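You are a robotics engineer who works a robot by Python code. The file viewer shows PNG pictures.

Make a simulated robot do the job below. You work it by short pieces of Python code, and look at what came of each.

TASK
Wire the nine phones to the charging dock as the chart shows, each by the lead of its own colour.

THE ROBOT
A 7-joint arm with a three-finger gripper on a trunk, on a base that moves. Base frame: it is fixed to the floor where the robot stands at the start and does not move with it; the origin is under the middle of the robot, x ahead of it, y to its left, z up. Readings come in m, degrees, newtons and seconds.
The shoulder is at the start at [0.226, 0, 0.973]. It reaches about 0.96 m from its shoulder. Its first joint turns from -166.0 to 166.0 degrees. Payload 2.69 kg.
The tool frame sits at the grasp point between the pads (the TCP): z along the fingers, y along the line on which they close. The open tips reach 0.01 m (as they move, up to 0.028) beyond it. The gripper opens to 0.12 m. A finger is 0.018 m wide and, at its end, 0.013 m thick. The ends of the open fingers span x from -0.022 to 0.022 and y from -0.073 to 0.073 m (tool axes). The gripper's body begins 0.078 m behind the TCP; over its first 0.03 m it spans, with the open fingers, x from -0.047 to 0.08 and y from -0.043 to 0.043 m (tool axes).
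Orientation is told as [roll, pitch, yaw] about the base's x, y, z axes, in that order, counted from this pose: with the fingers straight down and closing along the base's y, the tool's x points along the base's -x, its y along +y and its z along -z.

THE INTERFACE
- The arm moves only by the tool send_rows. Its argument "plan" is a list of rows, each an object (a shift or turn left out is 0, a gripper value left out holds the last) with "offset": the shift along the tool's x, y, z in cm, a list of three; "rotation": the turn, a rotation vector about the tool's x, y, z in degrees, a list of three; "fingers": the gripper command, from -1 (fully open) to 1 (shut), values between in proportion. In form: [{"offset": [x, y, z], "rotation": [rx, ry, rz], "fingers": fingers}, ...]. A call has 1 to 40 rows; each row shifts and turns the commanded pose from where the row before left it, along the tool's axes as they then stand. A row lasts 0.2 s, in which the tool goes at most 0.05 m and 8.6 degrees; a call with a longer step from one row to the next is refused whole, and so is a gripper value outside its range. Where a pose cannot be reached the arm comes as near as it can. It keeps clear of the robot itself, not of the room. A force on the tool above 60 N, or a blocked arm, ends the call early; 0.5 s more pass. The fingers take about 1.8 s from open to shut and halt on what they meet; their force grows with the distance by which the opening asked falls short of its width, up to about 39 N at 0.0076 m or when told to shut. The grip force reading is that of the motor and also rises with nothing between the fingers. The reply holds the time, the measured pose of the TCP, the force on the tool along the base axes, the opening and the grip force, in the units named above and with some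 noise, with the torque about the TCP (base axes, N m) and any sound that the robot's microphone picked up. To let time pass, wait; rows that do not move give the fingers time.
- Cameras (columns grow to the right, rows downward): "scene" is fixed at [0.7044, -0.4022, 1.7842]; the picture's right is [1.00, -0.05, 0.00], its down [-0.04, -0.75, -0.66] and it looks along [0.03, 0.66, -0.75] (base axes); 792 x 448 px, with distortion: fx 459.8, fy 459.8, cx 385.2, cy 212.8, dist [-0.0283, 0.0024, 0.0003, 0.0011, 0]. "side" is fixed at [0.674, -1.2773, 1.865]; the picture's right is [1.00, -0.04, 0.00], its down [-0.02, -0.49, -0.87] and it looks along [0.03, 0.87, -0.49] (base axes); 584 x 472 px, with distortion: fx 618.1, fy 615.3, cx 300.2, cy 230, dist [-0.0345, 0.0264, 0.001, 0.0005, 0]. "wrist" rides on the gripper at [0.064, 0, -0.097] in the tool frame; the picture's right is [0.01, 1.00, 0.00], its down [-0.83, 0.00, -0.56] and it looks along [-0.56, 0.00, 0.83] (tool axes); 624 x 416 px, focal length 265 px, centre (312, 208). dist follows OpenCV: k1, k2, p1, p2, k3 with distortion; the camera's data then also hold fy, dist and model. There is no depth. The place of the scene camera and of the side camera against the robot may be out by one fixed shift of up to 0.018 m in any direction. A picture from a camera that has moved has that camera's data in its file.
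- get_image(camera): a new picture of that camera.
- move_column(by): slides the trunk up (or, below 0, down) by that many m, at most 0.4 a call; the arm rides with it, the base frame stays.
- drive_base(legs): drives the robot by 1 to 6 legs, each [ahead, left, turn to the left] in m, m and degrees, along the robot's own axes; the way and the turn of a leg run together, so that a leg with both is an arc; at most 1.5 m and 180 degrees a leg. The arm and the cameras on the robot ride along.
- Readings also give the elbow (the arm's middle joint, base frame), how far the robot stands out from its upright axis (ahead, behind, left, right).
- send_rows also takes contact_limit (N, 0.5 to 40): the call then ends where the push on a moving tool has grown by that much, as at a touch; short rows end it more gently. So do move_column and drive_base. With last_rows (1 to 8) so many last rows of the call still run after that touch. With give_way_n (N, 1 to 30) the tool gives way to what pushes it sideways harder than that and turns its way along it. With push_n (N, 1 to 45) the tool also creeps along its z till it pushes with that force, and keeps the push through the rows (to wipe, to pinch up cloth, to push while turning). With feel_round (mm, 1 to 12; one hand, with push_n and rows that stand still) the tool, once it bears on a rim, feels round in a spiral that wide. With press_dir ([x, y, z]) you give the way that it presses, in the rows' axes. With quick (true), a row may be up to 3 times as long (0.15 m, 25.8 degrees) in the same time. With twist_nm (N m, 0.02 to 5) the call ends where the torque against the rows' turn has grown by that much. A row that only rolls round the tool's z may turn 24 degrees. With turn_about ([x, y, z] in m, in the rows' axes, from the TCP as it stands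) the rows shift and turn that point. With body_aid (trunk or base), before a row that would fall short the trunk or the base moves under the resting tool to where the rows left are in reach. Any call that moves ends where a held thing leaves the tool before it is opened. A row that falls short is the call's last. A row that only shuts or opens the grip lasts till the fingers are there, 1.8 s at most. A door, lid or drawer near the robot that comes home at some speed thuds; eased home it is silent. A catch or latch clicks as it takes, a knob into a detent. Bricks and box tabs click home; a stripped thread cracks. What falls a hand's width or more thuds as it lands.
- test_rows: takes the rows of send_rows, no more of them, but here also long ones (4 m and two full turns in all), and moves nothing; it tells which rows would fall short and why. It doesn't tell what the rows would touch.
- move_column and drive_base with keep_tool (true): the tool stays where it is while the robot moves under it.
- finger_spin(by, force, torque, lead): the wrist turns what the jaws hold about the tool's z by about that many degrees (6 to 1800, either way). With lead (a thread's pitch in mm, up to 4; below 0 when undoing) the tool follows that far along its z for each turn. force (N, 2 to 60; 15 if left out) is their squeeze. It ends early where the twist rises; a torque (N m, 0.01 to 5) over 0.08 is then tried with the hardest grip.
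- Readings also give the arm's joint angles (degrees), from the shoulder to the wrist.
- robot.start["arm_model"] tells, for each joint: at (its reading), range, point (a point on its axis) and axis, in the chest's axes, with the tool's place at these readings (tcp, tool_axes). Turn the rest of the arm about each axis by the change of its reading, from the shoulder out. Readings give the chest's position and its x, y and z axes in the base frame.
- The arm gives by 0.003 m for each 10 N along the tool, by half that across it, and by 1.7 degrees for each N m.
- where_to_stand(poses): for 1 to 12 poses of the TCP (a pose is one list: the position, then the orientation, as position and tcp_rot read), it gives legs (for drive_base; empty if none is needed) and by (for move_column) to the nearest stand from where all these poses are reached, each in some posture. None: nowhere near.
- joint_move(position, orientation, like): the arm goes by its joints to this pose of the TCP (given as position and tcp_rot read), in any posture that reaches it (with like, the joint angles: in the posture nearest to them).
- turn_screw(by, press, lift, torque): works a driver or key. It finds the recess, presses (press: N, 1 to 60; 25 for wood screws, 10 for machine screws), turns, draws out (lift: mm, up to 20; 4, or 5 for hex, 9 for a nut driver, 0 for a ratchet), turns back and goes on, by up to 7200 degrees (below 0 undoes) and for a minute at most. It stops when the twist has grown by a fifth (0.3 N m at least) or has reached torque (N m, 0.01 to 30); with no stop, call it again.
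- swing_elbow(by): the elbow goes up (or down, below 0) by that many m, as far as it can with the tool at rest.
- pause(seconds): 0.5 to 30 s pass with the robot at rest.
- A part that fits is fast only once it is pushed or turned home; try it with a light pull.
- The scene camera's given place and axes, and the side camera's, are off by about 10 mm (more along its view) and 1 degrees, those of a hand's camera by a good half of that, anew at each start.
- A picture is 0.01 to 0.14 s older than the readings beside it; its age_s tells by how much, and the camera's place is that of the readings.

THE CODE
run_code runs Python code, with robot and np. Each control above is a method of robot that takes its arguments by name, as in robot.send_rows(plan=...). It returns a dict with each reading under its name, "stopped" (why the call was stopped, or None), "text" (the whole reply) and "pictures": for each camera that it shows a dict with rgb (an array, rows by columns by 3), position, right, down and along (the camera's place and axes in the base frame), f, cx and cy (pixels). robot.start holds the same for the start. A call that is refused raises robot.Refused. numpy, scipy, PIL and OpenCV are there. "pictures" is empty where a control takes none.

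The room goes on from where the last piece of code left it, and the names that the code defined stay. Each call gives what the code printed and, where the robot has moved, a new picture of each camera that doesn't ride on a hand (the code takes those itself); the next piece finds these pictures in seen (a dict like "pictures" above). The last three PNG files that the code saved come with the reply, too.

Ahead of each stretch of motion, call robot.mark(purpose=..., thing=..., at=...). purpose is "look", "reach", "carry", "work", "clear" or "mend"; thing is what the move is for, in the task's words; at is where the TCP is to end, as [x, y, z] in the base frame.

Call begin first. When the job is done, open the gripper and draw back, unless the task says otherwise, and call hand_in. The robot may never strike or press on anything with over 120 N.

Request:
begin()

```text
The code runs in /workdir/runs/start0.
clock: 0.0
position: [0.4088, 0.3099, 1.1154]
tcp_rot: [0.1, 0.0, 0.0]
ft_force: [-0.9, 0.5, 0.2]
wrist_torque: [0.01, 0.01, 0.03]
grip_width: 0.1201
grasp_force: 0.1
joint angles: [3.6, 121.9, -53.7, 99.1, -48.7, 114.3, -64.5]
elbow: [0.5215, 0.011, 1.1811]
trunk travel left (down, up): [-0.55, 0.063]
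robot x, y, heading: [-0.0002, -0.001, -0.1]
stands out: [0.598, 0.306, 0.391, 0.306]
chest position: [0.1259, 0.0001, 0.9727]
chest axes: [[1.0, 0.0, 0.0], [0.0, 1.0, 0.0], [0.0, 0.0, 1.0]]
at 0 s; pictures: scene, side
```

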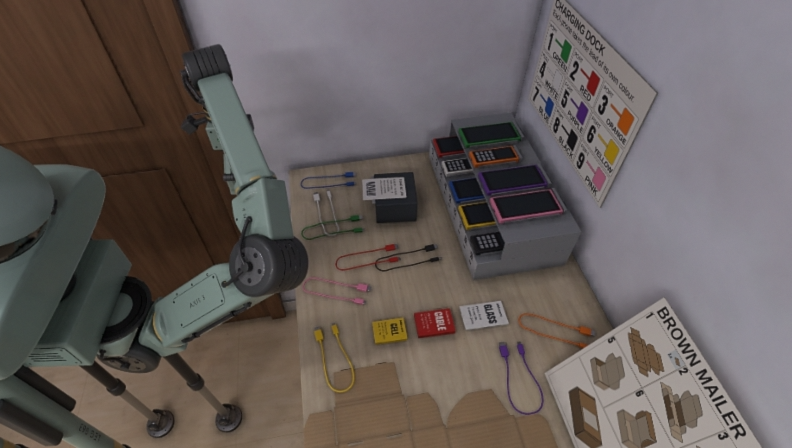

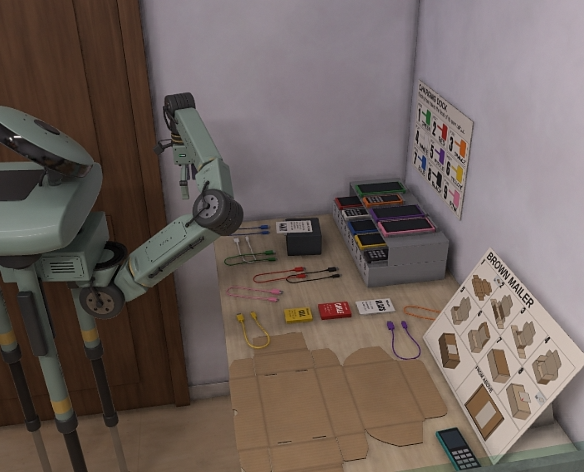

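```python
from PIL import Image
import cv2, json
print({k:v for k,v in robot.start.items() if k not in('pictures','text')})
P={}
for c in ['scene','side','wrist']:
    r=robot.get_image(camera=c)
    p=r['pictures'][c]; P[c]=p
    print(c,{k:v for k,v in p.items() if k!='rgb'})
def up(a,box,s,name):
    im=Image.fromarray(a).crop(box); im=im.resize((int(im.width*s),int(im.height*s)),Image.BICUBIC); im.save(name)
up(P['scene']['rgb'],(280,100,620,430),4,'a.png')
up(P['scene']['rgb'],(510,0,680,220),5,'b.png')
up(P['wrist']['rgb'],(0,0,624,416),2,'c.png')
```

```text
{'stopped': None, 'clock': 0.0, 'position': [0.4088, 0.3099, 1.1154], 'tcp_rot': [0.1, 0.0, 0.0], 'ft_force': [-0.9, 0.5, 0.2], 'wrist_torque': [0.01, 0.01, 0.03], 'grip_width': 0.1201, 'grasp_force': 0.1, 'joint angles': [3.6, 121.9, -53.7, 99.1, -48.7, 114.3, -64.5], 'elbow': [0.5215, 0.011, 1.1811], 'trunk travel left (down, up)': [-0.55, 0.063], 'robot x, y, heading': [-0.0002, -0.001, -0.1], 'stands out': [0.598, 0.306, 0.391, 0.306], 'chest position': [0.1259, 0.0001, 0.9727], 'chest axes': [[1.0, 0.0, 0.0], [0.0, 1.0, 0.0], [0.0, 0.0, 1.0]], 'arm_model': {'at': [3.58, 121.91, -53.74, 99.14, -48.69, 114.29, -64.49], 'range': [[-164.0, 164.0], [-66.0, 124.0], [-147.0, 147.0], [2.0, 147.0], [-164.0, 164.0], [-115.0, 115.0], [-172.0, 172.0]], 'point': [[0.1, 0.0, 0.1], [0.1, 0.0, 0.0], [0.1915, -0.0057, 0.0571], [0.3958, 0.01, 0.208], [0.3786, 0.1075, 0.2766], [0.2824, 0.3088, 0.3774], [0.2824, 0.3088, 0.3074]], 'axis': [[0.0, 0.0, -1.0], [-0.0624, -0.9981, 0.0], [0.8473, -0.0529, 0.5285], [-0.4622, -0.5637, 0.6846], [-0.3929, 0.8222, 0.4117], [-0.9023, -0.4312, 0.0], [-0.0002, 0.0004, -1.0]], 'slides': [False, False, False, False, False, False, False], 'tcp': [0.2823, 0.3089, 0.142], 'tool_axes': [[-1.0,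 -0.0005, 0.0002], [-0.0005, 1.0, 0.0004], [-0.0002, 0.0004, -1.0]]}}
scene {'position': array([ 0.7044, -0.4022,  1.7842]), 'right': array([ 0.9987, -0.0518,  0.    ]), 'down': array([-0.0388, -0.7485, -0.662 ]), 'along': array([ 0.0343,  0.6611, -0.7495]), 'f': 459.8, 'cx': 385.2, 'cy': 212.8, 'fy': 459.8, 'dist': array([-0.0283,  0.0024,  0.0003,  0.0011,  0.    ]), 'model': 'radial', 'age_s': 0.062}
side {'position': array([ 0.674 , -1.2773,  1.865 ]), 'right': array([ 0.9993, -0.0375,  0.    ]), 'down': array([-0.0182, -0.4855, -0.874 ]), 'along': array([ 0.0328,  0.8734, -0.4858]), 'f': 618.1, 'cx': 300.2, 'cy': 230.0, 'fy': 615.3, 'dist': array([-0.0345,  0.0264,  0.001 ,  0.0005,  0.    ]), 'model': 'radial', 'age_s': 0.096}
wrist {'position': array([0.344 , 0.3093, 1.2115]), 'right': array([-4.4e-03,  1.0e+00,  7.0e-04]), 'down': array([0.8313, 0.0033, 0.5558]), 'along': array([ 0.5558,  0.0031, -0.8313]), 'f': 264.6, 'cx': 312.0, 'cy': 208.0, 'age_s': 0.044}
at 0 s; pictures: a.png, b.png, c.png
```

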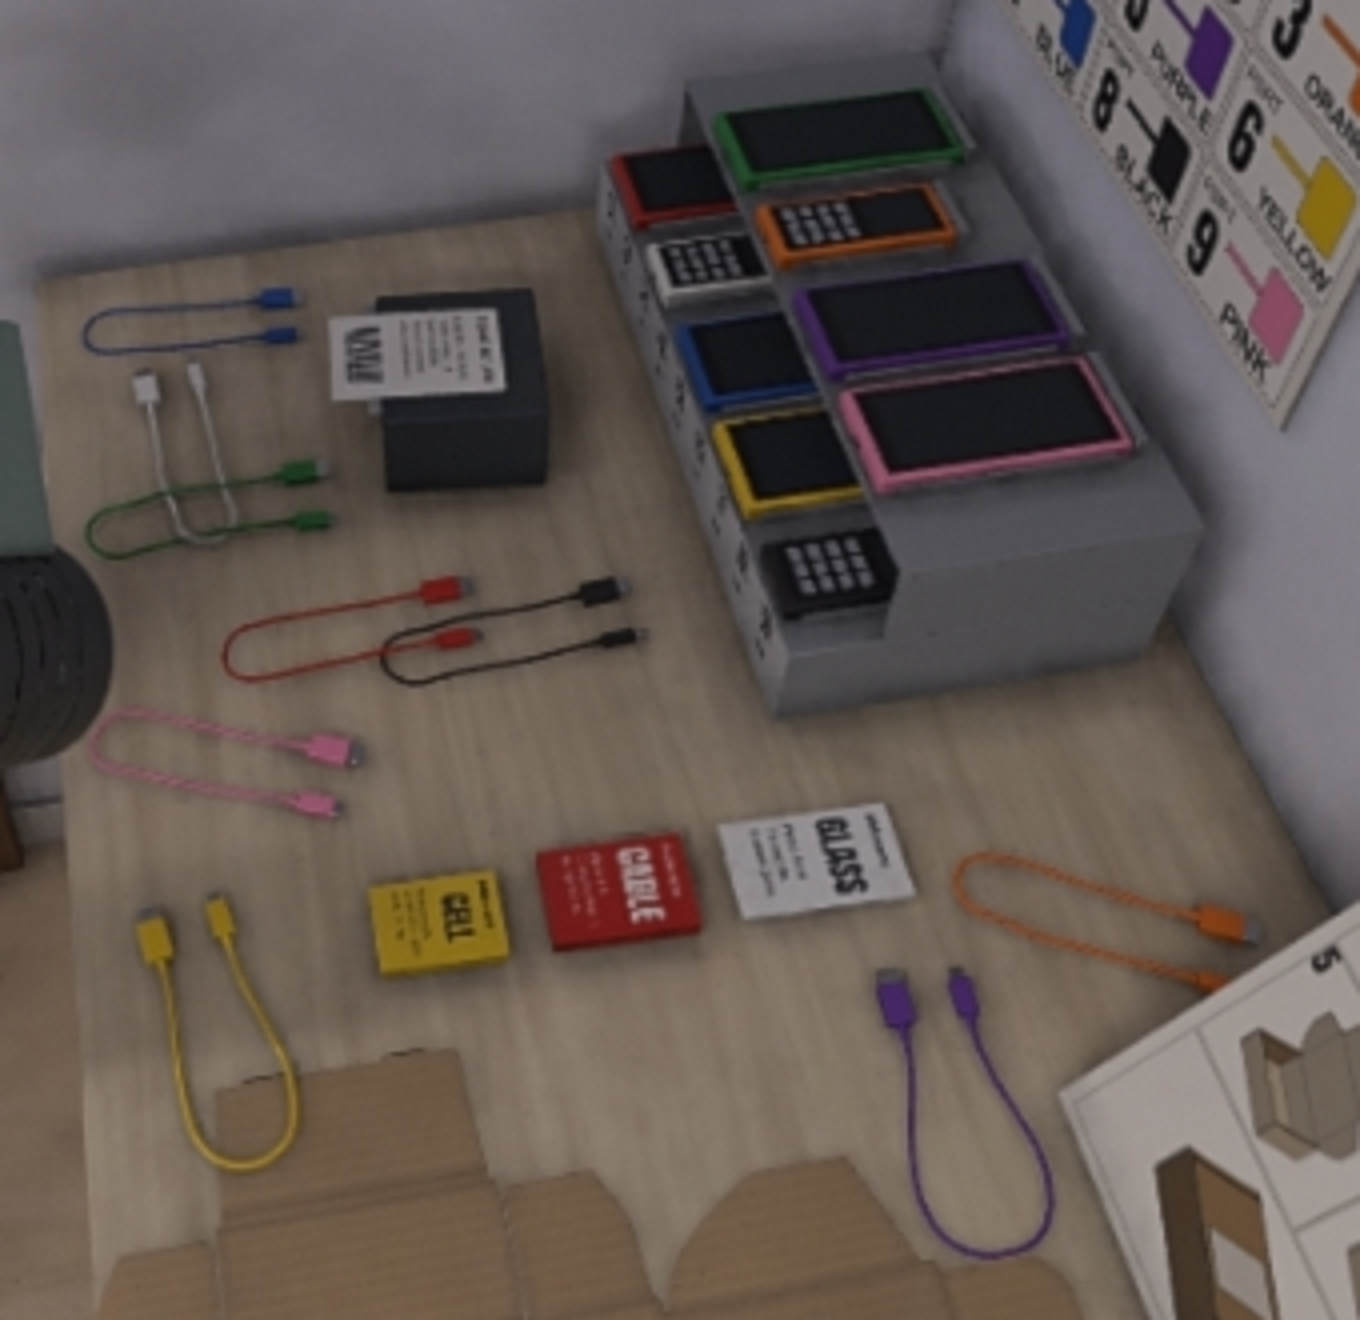

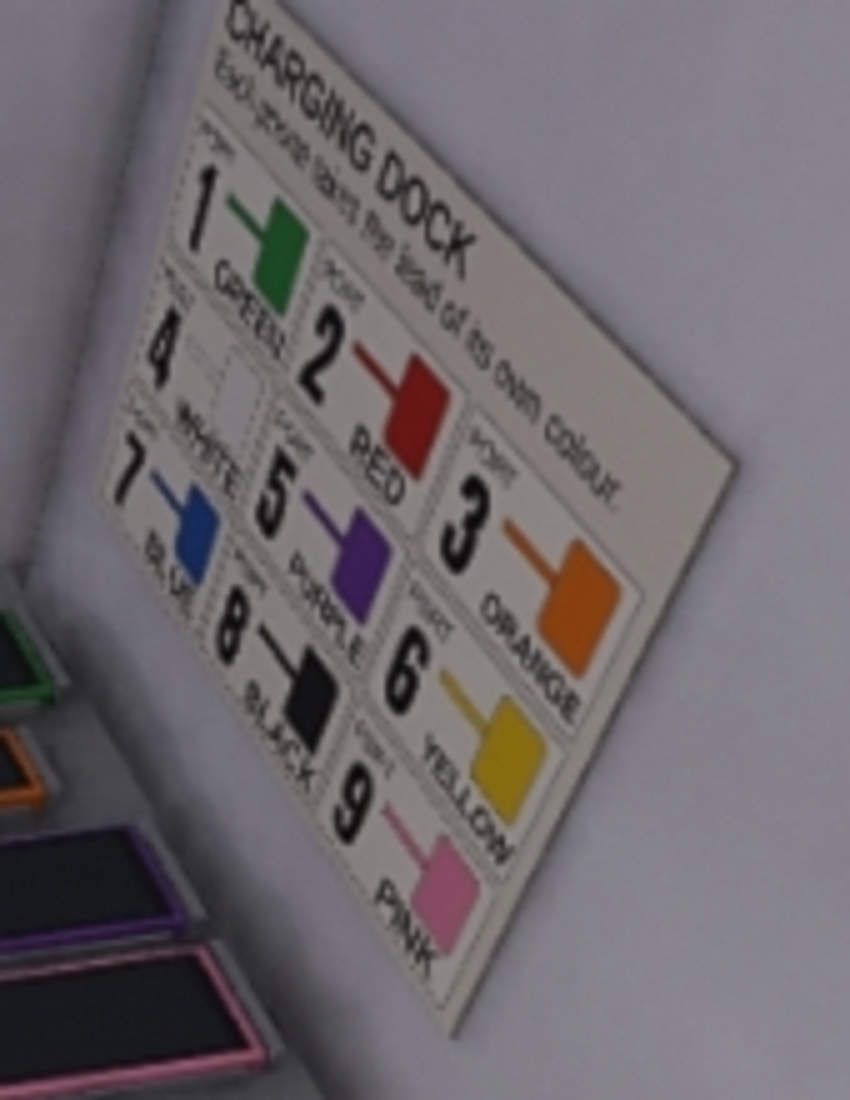

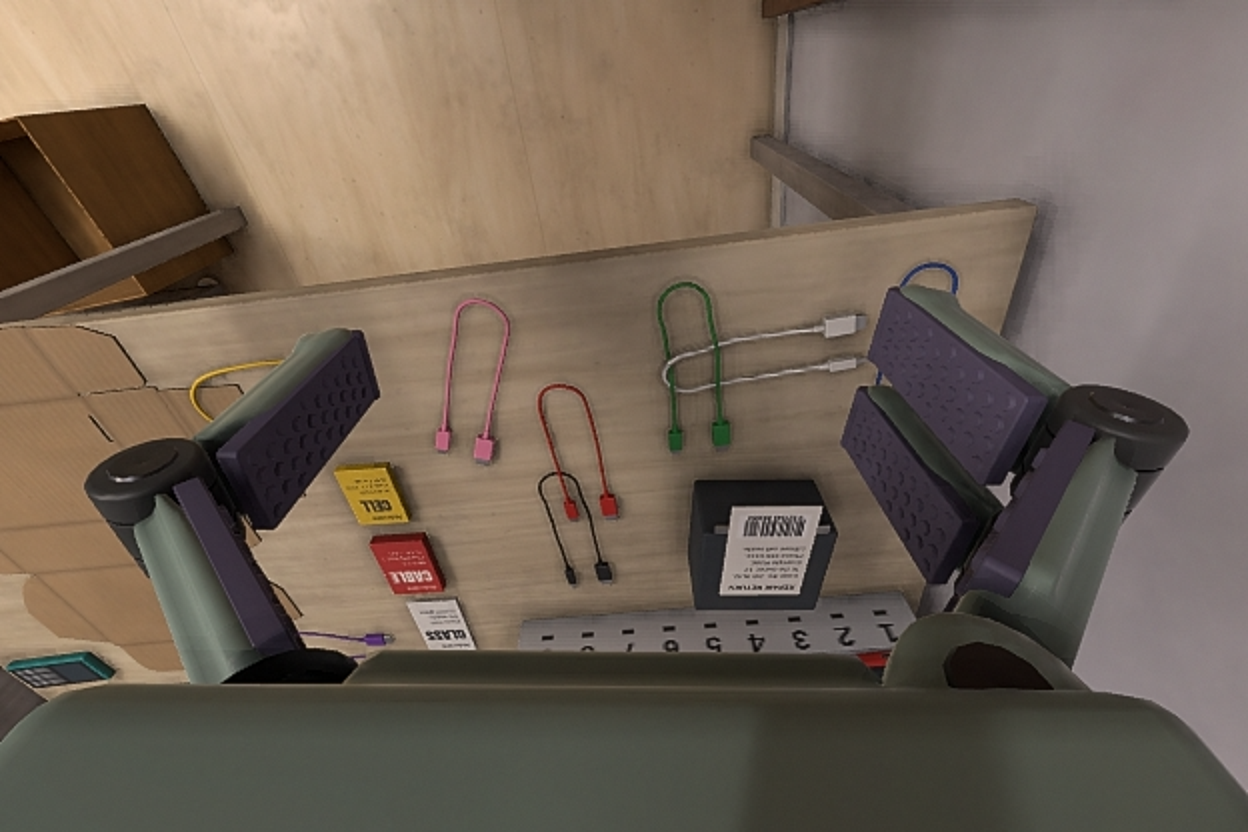

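```python
import time,datetime
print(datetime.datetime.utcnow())
from scipy.spatial.transform import Rotation as Rot
def ray(p,u,v):
    f=p['f']; fy=p.get('fy',f)
    if 'dist' in p:
        K=np.array([[f,0,p['cx']],[0,fy,p['cy']],[0,0,1.]])
        x,y=cv2.undistortPoints(np.array([[[u,v]]],float),K,np.array(p['dist'],float))[0,0]
    else:
        x=(u-p['cx'])/f; y=(v-p['cy'])/fy
    d=x*np.array(p['right'])+y*np.array(p['down'])+np.array(p['along'])
    return np.array(p['position'],float),d/np.linalg.norm(d)
def proj(p,X):
    X=np.atleast_2d(X)-np.array(p['position'])
    z=X@np.array(p['along']); x=X@np.array(p['right'])/z; y=X@np.array(p['down'])/z
    if 'dist' in p:
        k1,k2,p1,p2,k3=p['dist']; r2=x*x+y*y; g=1+k1*r2+k2*r2*r2+k3*r2**3
        x,y=x*g+2*p1*x*y+p2*(r2+2*x*x), y*g+p1*(r2+2*y*y)+2*p2*x*y
    return np.squeeze(np.c_[p['cx']+p['f']*x,p['cy']+p.get('fy',p['f'])*y])
def onz(p,u,v,z):
    o,d=ray(p,u,v); return o+d*(z-o[2])/d[2]
def tri(obs):
    A=np.zeros((3,3));b=np.zeros(3)
    for p,u,v in obs:
        o,d=ray(p,u,v); M=np.eye(3)-np.outer(d,d); A+=M; b+=M@o
    X=np.linalg.solve(A,b)
    return X,[np.round(proj(p,X)-[u,v],1) for p,u,v in obs]
def avg(cam,n=6):
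    ps=[robot.get_image(camera=cam)['pictures'][cam] for i in range(n)]
    p=dict(ps[0]); p['rgb']=np.mean([q['rgb'].astype(float) for q in ps],0).round().astype(np.uint8)
    for k in ['position','right','down','along']: p[k]=np.mean([q[k] for q in ps],0)
    return p
from PIL import ImageDraw
def crop(p,box,s,name,grid=10,gain=1.0,pts=None):
    a=p['rgb'] if isinstance(p,dict) else p
    a=np.clip(a.astype(float)*gain,0,255).astype(np.uint8)
    im=Image.fromarray(a).crop(box); im=im.resize((int(im.width*s),int(im.height*s)),Image.BICUBIC)
    d=ImageDraw.Draw(im)
    if grid:
        for u in range((box[0]//grid+1)*grid,box[2],grid):
            x=(u-box[0]+.5)*s; d.line([x,0,x,8],fill=(255,255,0)); d.text((x-8,9),str(u),fill=(255,255,0))
        for v in range((box[1]//grid+1)*grid,box[3],grid):
            y=(v-box[1]+.5)*s; d.line([0,y,8,y],fill=(255,255,0)); d.text((10,y-5),str(v),fill=(255,255,0))
    if pts is not None:
        for u,v in np.atleast_2d(pts):
            x=(u-box[0]+.5)*s;y=(v-box[1]+.5)*s; d.line([x-4,y,x+4,y],fill=(0,255,255)); d.line([x,y-4,x,y+4],fill=(0,255,255))
    im.save(name)
S0=avg('scene');D0=avg('side');W0=avg('wrist')
crop(D0,(210,170,470,380),5,'a.png',20,1.3)
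crop(W0,(200,130,490,340),5,'b.png',20,1.2)
crop(S0,(420,110,590,290),7,'c.png',20,1.4)
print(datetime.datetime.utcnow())
```

```text
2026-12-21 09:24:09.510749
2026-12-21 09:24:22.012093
at 0 s; pictures: a.png, b.png, c.png
```

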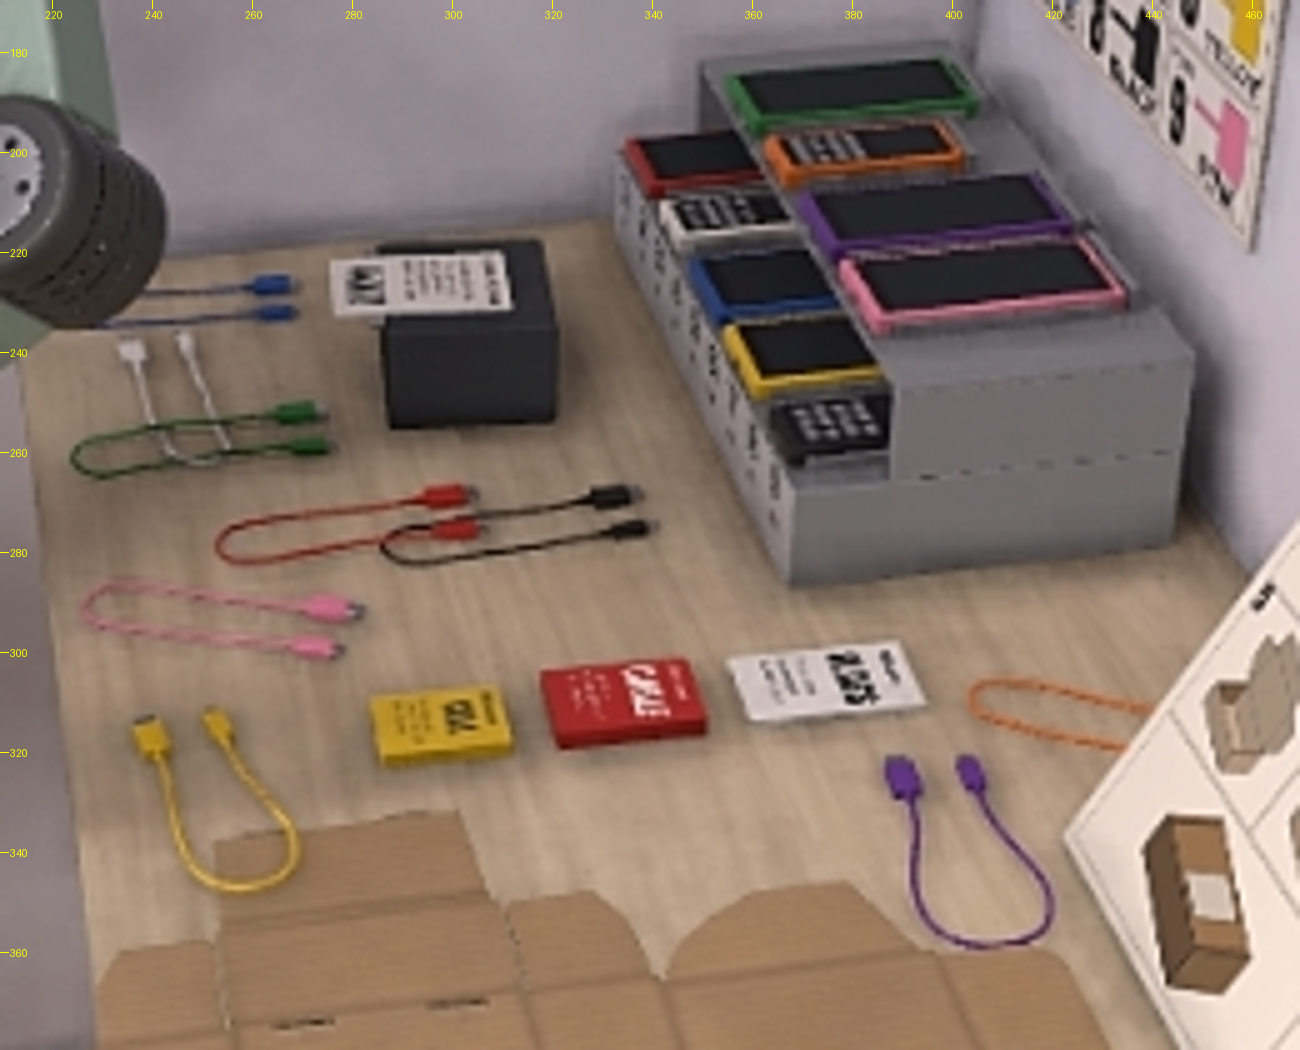

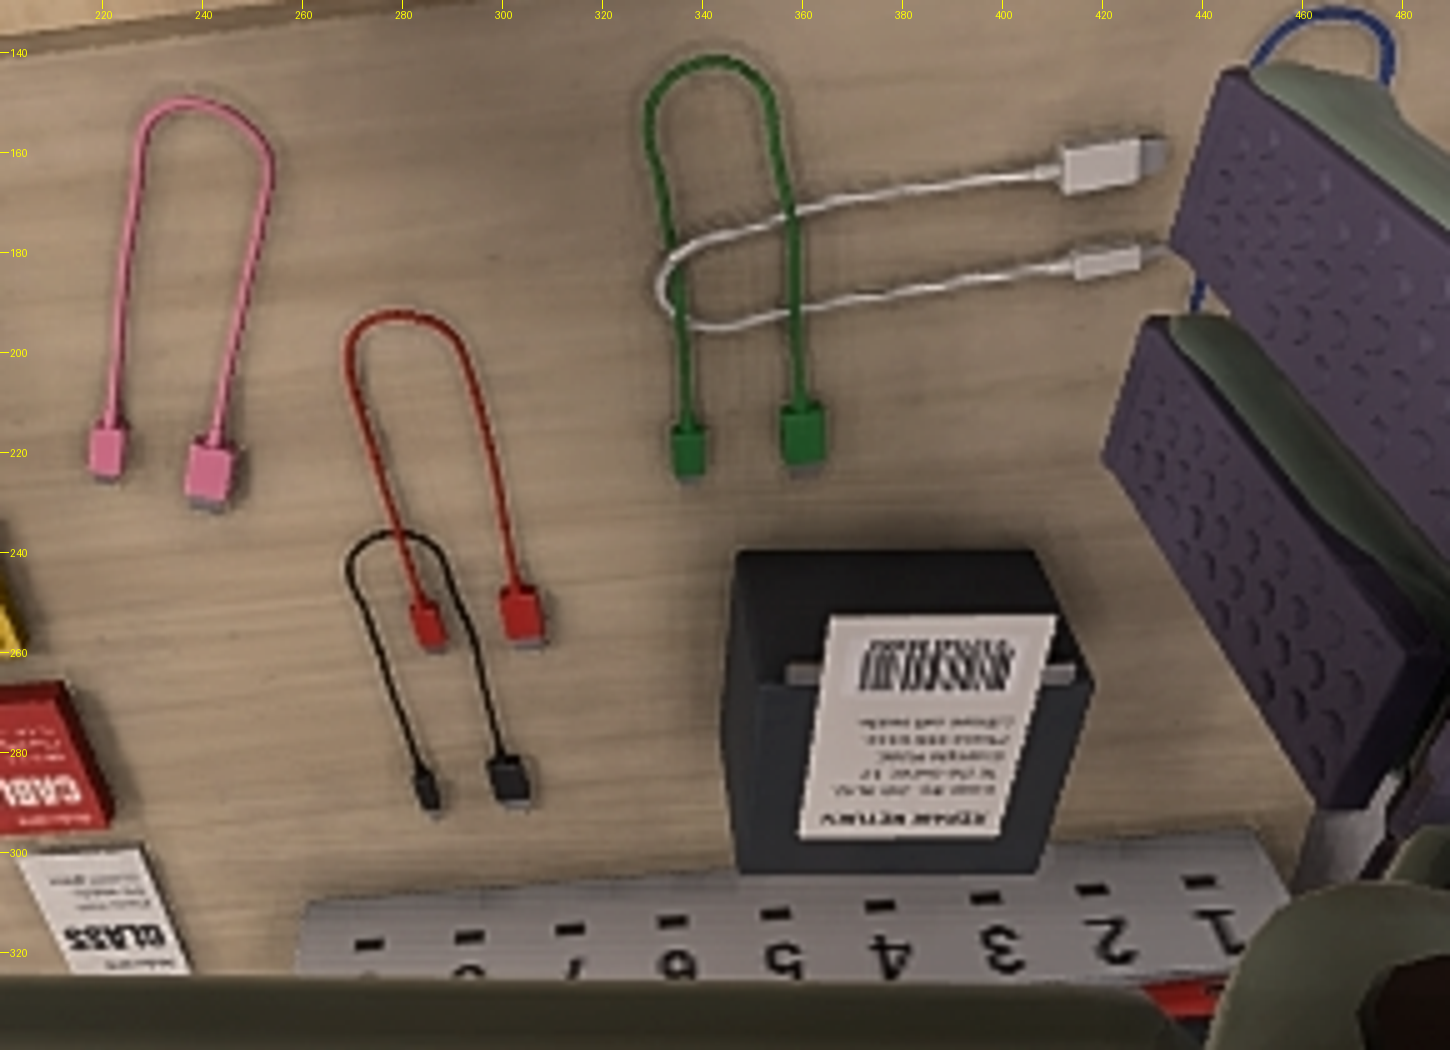

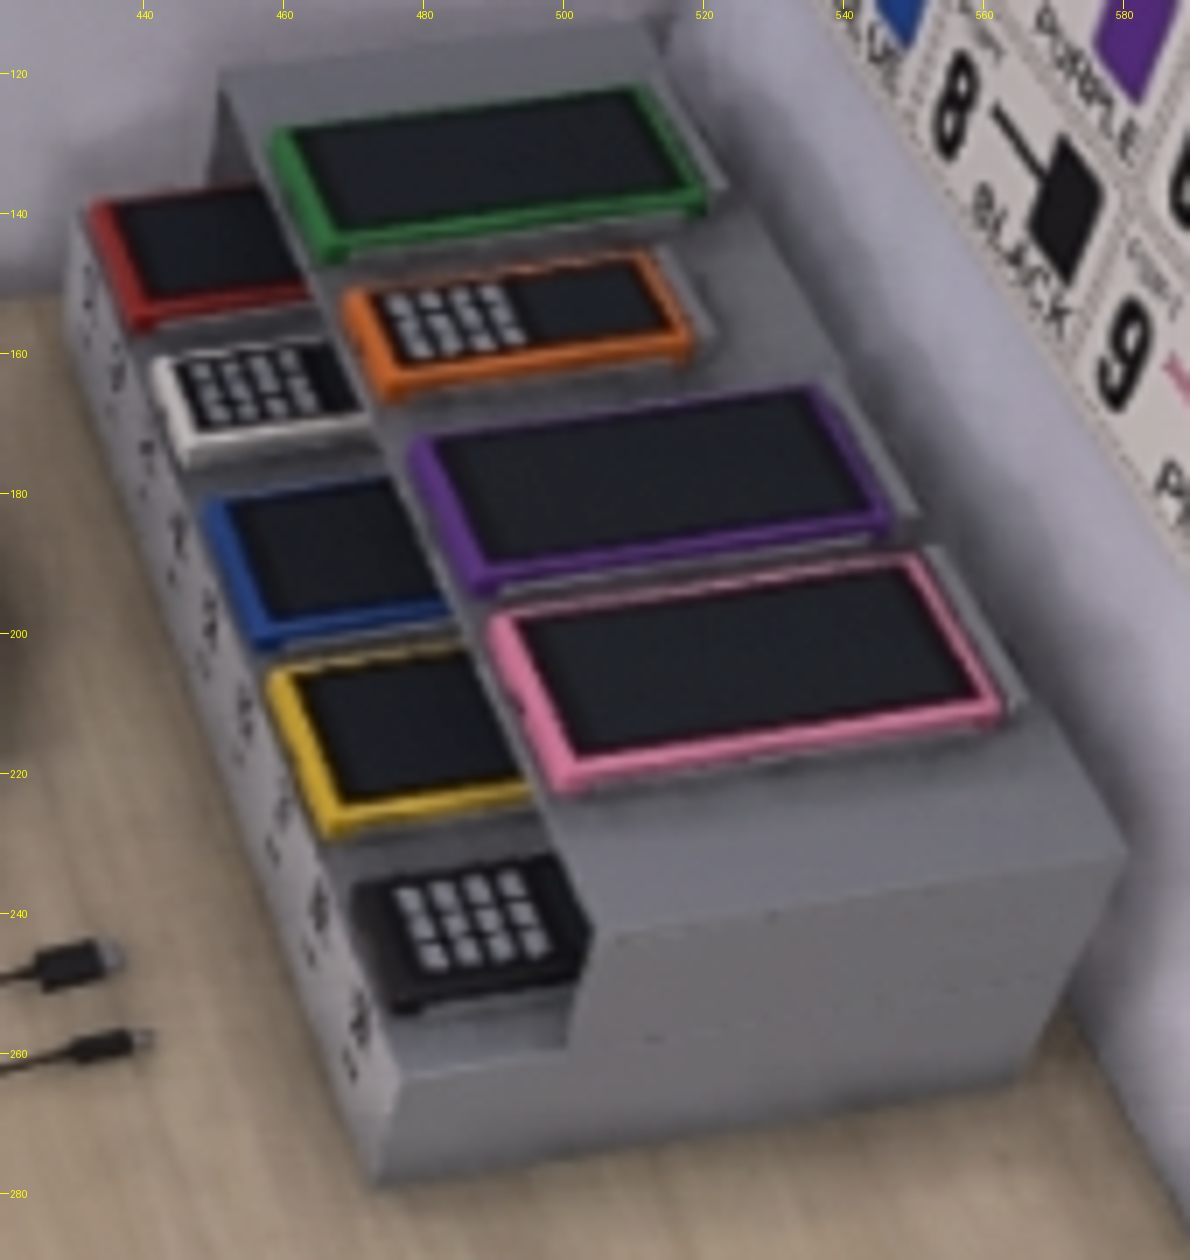

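```python
np.set_printoptions(precision=4,suppress=True,linewidth=160)
F={'pinkA':[(361.5,286.5),(275.1,290.9),(241.5,223.9)],'pinkC':[(358.3,300.5),(272.5,298.9),(221.1,219.5)],
'redA':[(389.5,247),(298.9,268.5),(303.9,251.9)],'redC':[(393.5,259),(300.9,275.3),(284.9,253.9)],
'blackA':[(429.5,247.3),(331.7,268.7),(301.5,285.1)],'blackC':[(434,258.8),(335.3,275.3),(284.9,287.1)],
'greenA':[(354,217.3),(268.3,251.9),(360.1,216.1)],'greenC':[(357.5,229.5),(271.3,258.9),(337.1,219.5)],
'whiteA':[(316,196.5),(235.9,239.9),(419.5,162.9)],'whiteC':[(328.5,193.8),(246.7,238.1),(420.7,181.9)]}
for k,(a,b,c) in F.items():
    print(k,*tri([(S0,*a),(D0,*b),(W0,*c)]), tri([(S0,*a),(W0,*c)])[0], tri([(S0,*a),(D0,*b)])[0])
```

```text
pinkA [0.6579 0.1929 0.8355] [array([-8.5,  3.1]), array([0.4, 3.4]), array([ 6.3, 12.1])] [0.6623 0.1913 0.8218] [0.6678 0.1944 0.8459]
pinkC [0.6496 0.1566 0.8335] [array([-8.6,  3. ]), array([0.2, 3.3]), array([ 6.5, 12.3])] [0.6531 0.1543 0.8207] [0.6599 0.1579 0.8437]
redA [0.7323 0.3078 0.8334] [array([-7.8,  3.4]), array([0.9, 4.2]), array([ 6.4, 12.3])] [0.7403 0.3088 0.8147] [0.7407 0.3033 0.8523]
redC [0.7381 0.2693 0.8338] [array([-8.8,  3.5]), array([1.3, 4.2]), array([ 6.3, 12.5])] [0.747  0.2694 0.815 ] [0.7468 0.2648 0.8529]
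blackA [0.8342 0.3013 0.8331] [array([-8. ,  3.6]), array([1.6, 4.6]), array([ 5.8, 11.8])] [0.8459 0.3022 0.8132] [0.84   0.2911 0.8585]
blackC [0.8413 0.264  0.8335] [array([-8.2,  3.8]), array([1.4, 4.6]), array([ 5.7, 11.9])] [0.852  0.2638 0.8147] [0.8474 0.2559 0.8575]
greenA [0.6404 0.4114 0.8346] [array([-7.9,  3.7]), array([1.6, 3.4]), array([ 7.5, 12.5])] [0.6491 0.4172 0.813 ] [0.649  0.4157 0.8443]
greenC [0.6493 0.3698 0.8336] [array([-8.1,  3.5]), array([1.4, 3.5]), array([ 7.1, 12.5])] [0.6574 0.3735 0.8133] [0.6583 0.3718 0.8451]
whiteA [0.5334 0.4935 0.8361] [array([-7.7,  3.5]), array([1.7, 2.8]), array([ 8.4, 13. ])] [0.5401 0.5059 0.8099] [0.5405 0.5092 0.8354]
whiteC [0.5687 0.505  0.8339] [array([-7.4,  3.3]), array([1.7, 3.2]), array([ 8.4, 12.6])] [0.577  0.518  0.8064] [0.5764 0.5131 0.8399]
at 0 s; pictures: none, as the robot has not moved
```

```python
crop(D0,(0,80,260,472),3.5,'a.png',20,1.2)
crop(S0,(0,30,330,448),3.5,'b.png',20,1.2)
crop(W0,(0,0,624,416),2.4,'c.png',20,1.2)
am=robot.start['arm_model']; ch=np.array(robot.start['chest position'])
for pt in am['point']+[am['tcp']]:
    X=np.array(pt)+ch; print(X,proj(S0,X),proj(D0,X))
```

```text
[0.2259 0.0001 1.0727] [ 96.5674 322.0223] [ 94.8258 263.2562]
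[0.2259 0.0001 0.9727] [121.4839 347.6288] [101.3173 297.1234]
[ 0.3174 -0.0056  1.0298] [157.7839 334.4906] [134.6984 278.5972]
[0.5217 0.0101 1.1807] [255.2733 275.3083] [214.9299 219.7717]
[0.5045 0.1076 1.2493] [243.5633 200.4495] [209.3209 176.3972]
[0.4083 0.3089 1.3501] [192.2843  77.3468] [177.1258 111.1852]
[0.4083 0.3089 1.2801] [204.0262 110.8615] [179.5723 136.1512]
[0.4082 0.309  1.1147] [226.9252 175.866 ] [184.9957 191.3754]
at 0 s; pictures: a.png, b.png, c.png
```

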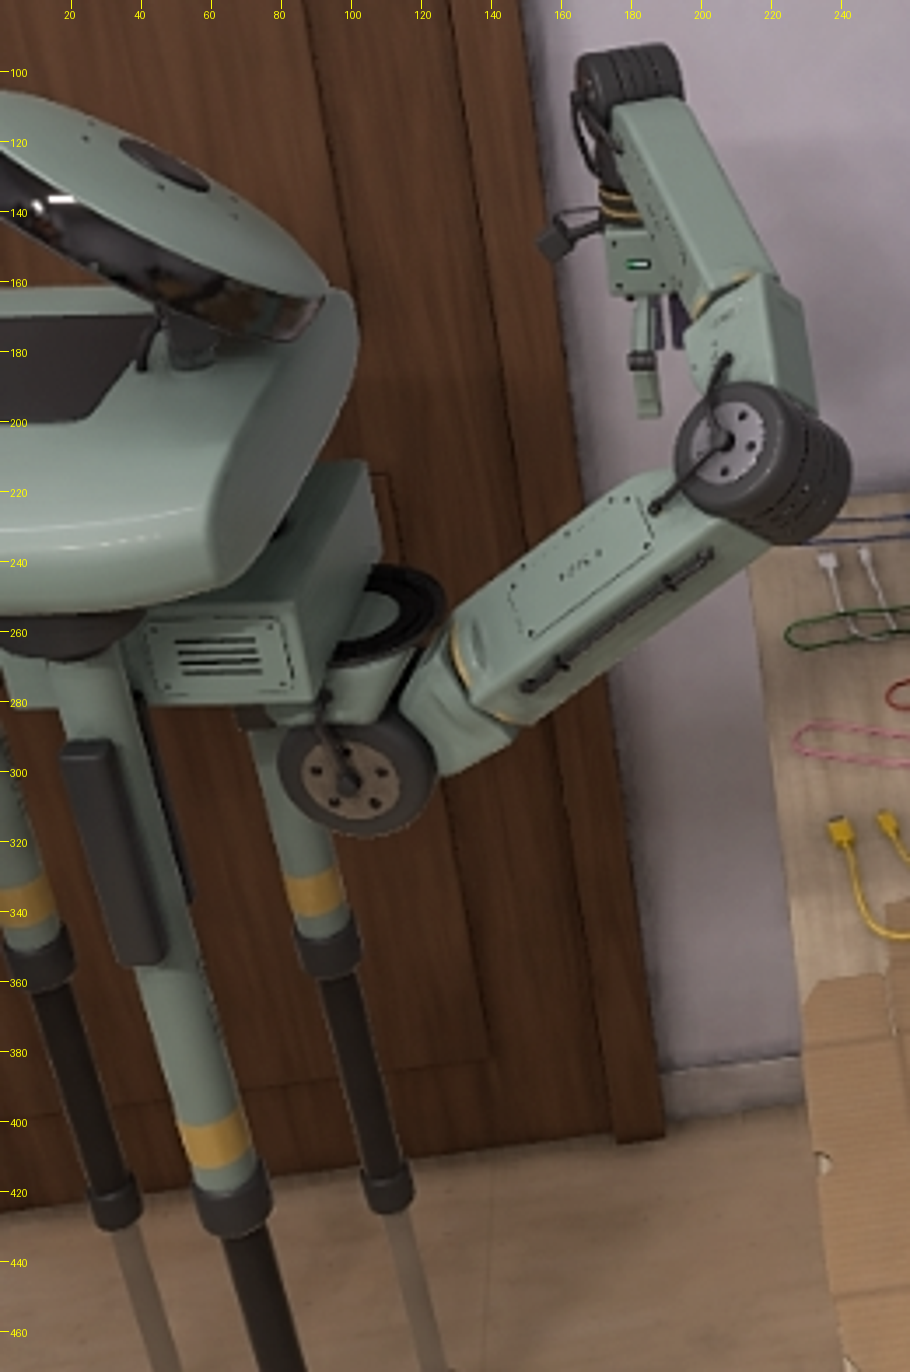

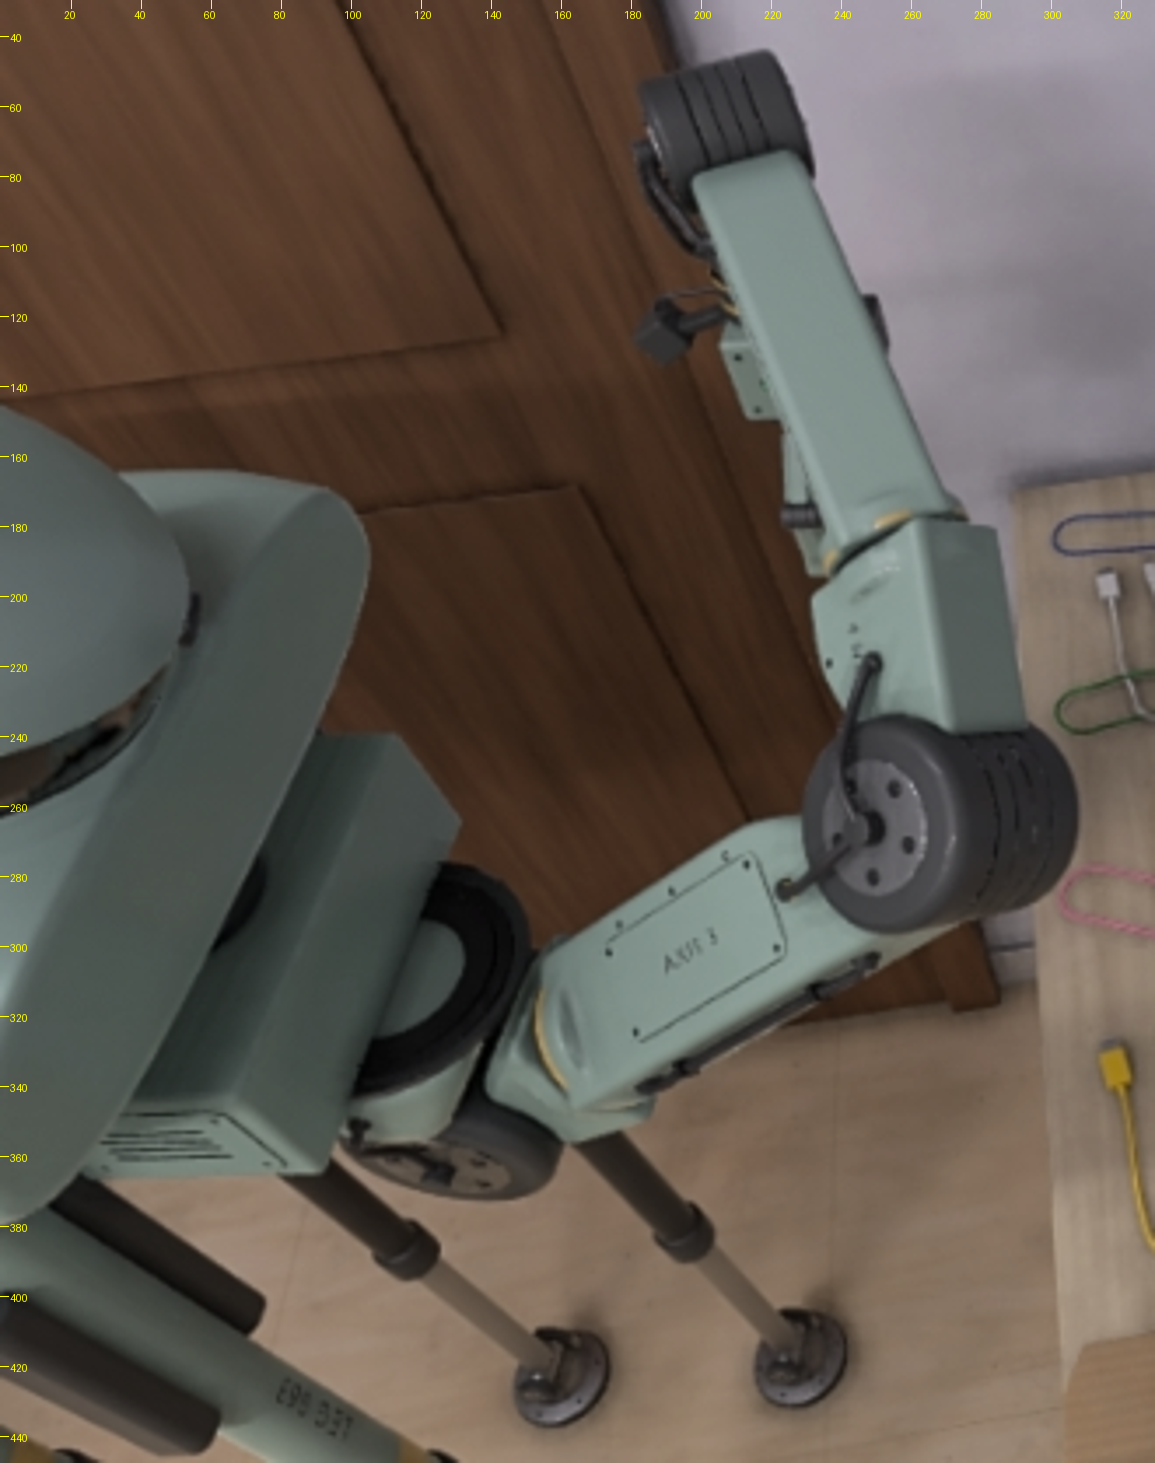

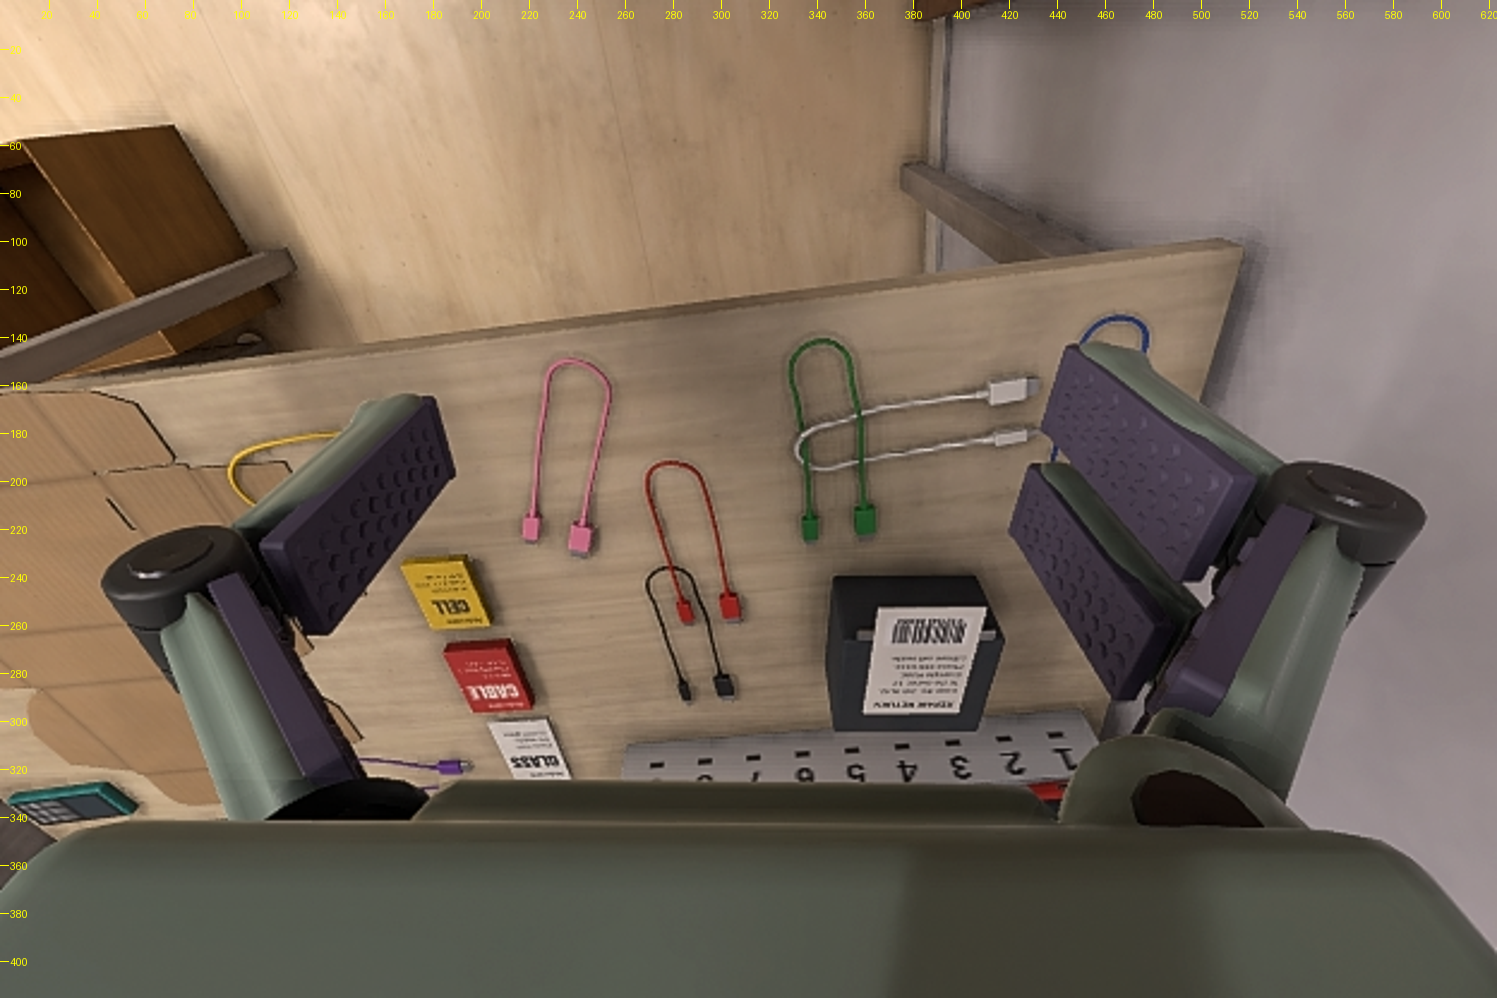

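```python
from scipy.optimize import least_squares
def adj(p,v):
    q=dict(p); R=Rot.from_rotvec(v[3:6]).as_matrix()
    q['position']=np.array(p['position'])+v[:3]
    for k in ['right','down','along']: q[k]=R@np.array(p[k])
    return q
names=list(F)
ax=np.array(am['axis']); pts=np.array(am['point'])+ch
def res(v,ret=False):
    S=adj(S0,v[0:6]+np.r_[v[18:21],0,0,0]);D=adj(D0,v[6:12]+np.r_[v[18:21],0,0,0]);W=adj(W0,v[12:18]); zt=v[21]
    if ret: return S,D,W
    r=[v[0:3]/.01,v[3:6]/.015,v[6:9]/.01,v[9:12]/.015,v[12:15]/.004,v[15:18]/.008,v[18:21]/.01]
    for i,k in enumerate(names):
        X=np.r_[v[22+2*i:24+2*i],zt]
        for p,uv in zip((S,D,W),F[k]): r.append((proj(p,X)-uv)/.5)
    r.append((proj(D,[0.4088,0.243,1.105])-[184.7,198])/1)
    r.append((proj(S,[0.4088,0.243,1.105])-[233.5,193.5])/2)
    r.append((proj(D,[0.337,0.3093,1.222])-[157.5,149])/2)
    r.append((proj(S,[0.337,0.3093,1.222])-[189,125])/2)
    e=v[-2:]
    E=pts[3]+ax[3]*e[0]; Sh=pts[1]+ax[1]*e[1]
    r+= [(proj(D,E)-[206,205.5])/1,(proj(S,E)-[247,266])/1,(proj(D,Sh)-[99,303])/1,(proj(S,Sh)-[124,364])/1.5,(e-.06)/.02]
    return np.concatenate(r)
v0=np.zeros(22+2*len(names)+2); v0[21]=.82; v0[-2:]=.06
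for i,k in enumerate(names): v0[22+2*i:24+2*i]=onz(W0,*F[k][2],.82)[:2]
o=least_squares(res,v0,x_scale=.01); v=o.x
print(o.cost,v[:22],v[-2:]); print(np.round(o.fun[-18:],1))
S1,D1,W1=res(v,True); zt=v[21]-0.004
for i,k in enumerate(names): print(k,v[22+2*i:24+2*i])
def topview(p,z,name,xr=(0.4,1.3),yr=(-0.25,0.7),res_=0.0007,gain=1.3,grid=0.05):
    xs=np.arange(xr[1],xr[0],-res_); ys=np.arange(yr[1],yr[0],-res_)
    X,Y=np.meshgrid(xs,ys,indexing='ij'); uv=proj(p,np.c_[X.ravel(),Y.ravel(),np.full(X.size,z)]).reshape(*X.shape,2).astype(np.float32)
    a=cv2.remap(p['rgb'],uv[...,0],uv[...,1],cv2.INTER_CUBIC)
    im=Image.fromarray(np.clip(a*gain,0,255).astype(np.uint8)); d=ImageDraw.Draw(im)
    for x in np.arange(np.ceil(xr[0]/grid)*grid,xr[1],grid):
        r=(xr[1]-x)/res_; d.text((2,r-5),'%.3f'%x,fill=(255,255,0))
        for y in np.arange(np.ceil(yr[0]/grid)*grid,yr[1],grid):
            c=(yr[1]-y)/res_; d.line([c-3,r,c+3,r],fill=(0,255,255)); d.line([c,r-3,c,r+3],fill=(0,255,255))
    for y in np.arange(np.ceil(yr[0]/grid)*grid,yr[1],grid): d.text(((yr[1]-y)/res_-12,2),'%.3f'%y,fill=(255,255,0))
    im.save(name)
topview(S1,zt+.004,'a.png'); topview(W1,zt+.004,'b.png')
```

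```text
10.18813307385284 [-0.0043 -0.0006 -0.0097 -0.0051  0.0127  0.0105 -0.0035 -0.0037  0.0021 -0.0079  0.0088 -0.0082  0.0003  0.0019  0.0034  0.0008 -0.0129  0.0073 -0.0078
 -0.0043 -0.0076  0.8243] [0.0482 0.0527]
[-0.2 -0.1  0.8 -0.9 -0.4  0.4 -0.4  0.5  0.1 -0.5  0.1  0.1 -0.2  0.   0.  -0.1 -0.6 -0.4]
pinkA [0.6491 0.1843]
pinkC [0.6406 0.1472]
redA [0.7213 0.2997]
redC [0.7277 0.2612]
blackA [0.8227 0.2935]
blackC [0.8301 0.2565]
greenA [0.6297 0.4033]
greenC [0.6385 0.3614]
whiteA [0.5228 0.4863]
whiteC [0.5574 0.4964]
at 0 s; pictures: a.png, b.png
```

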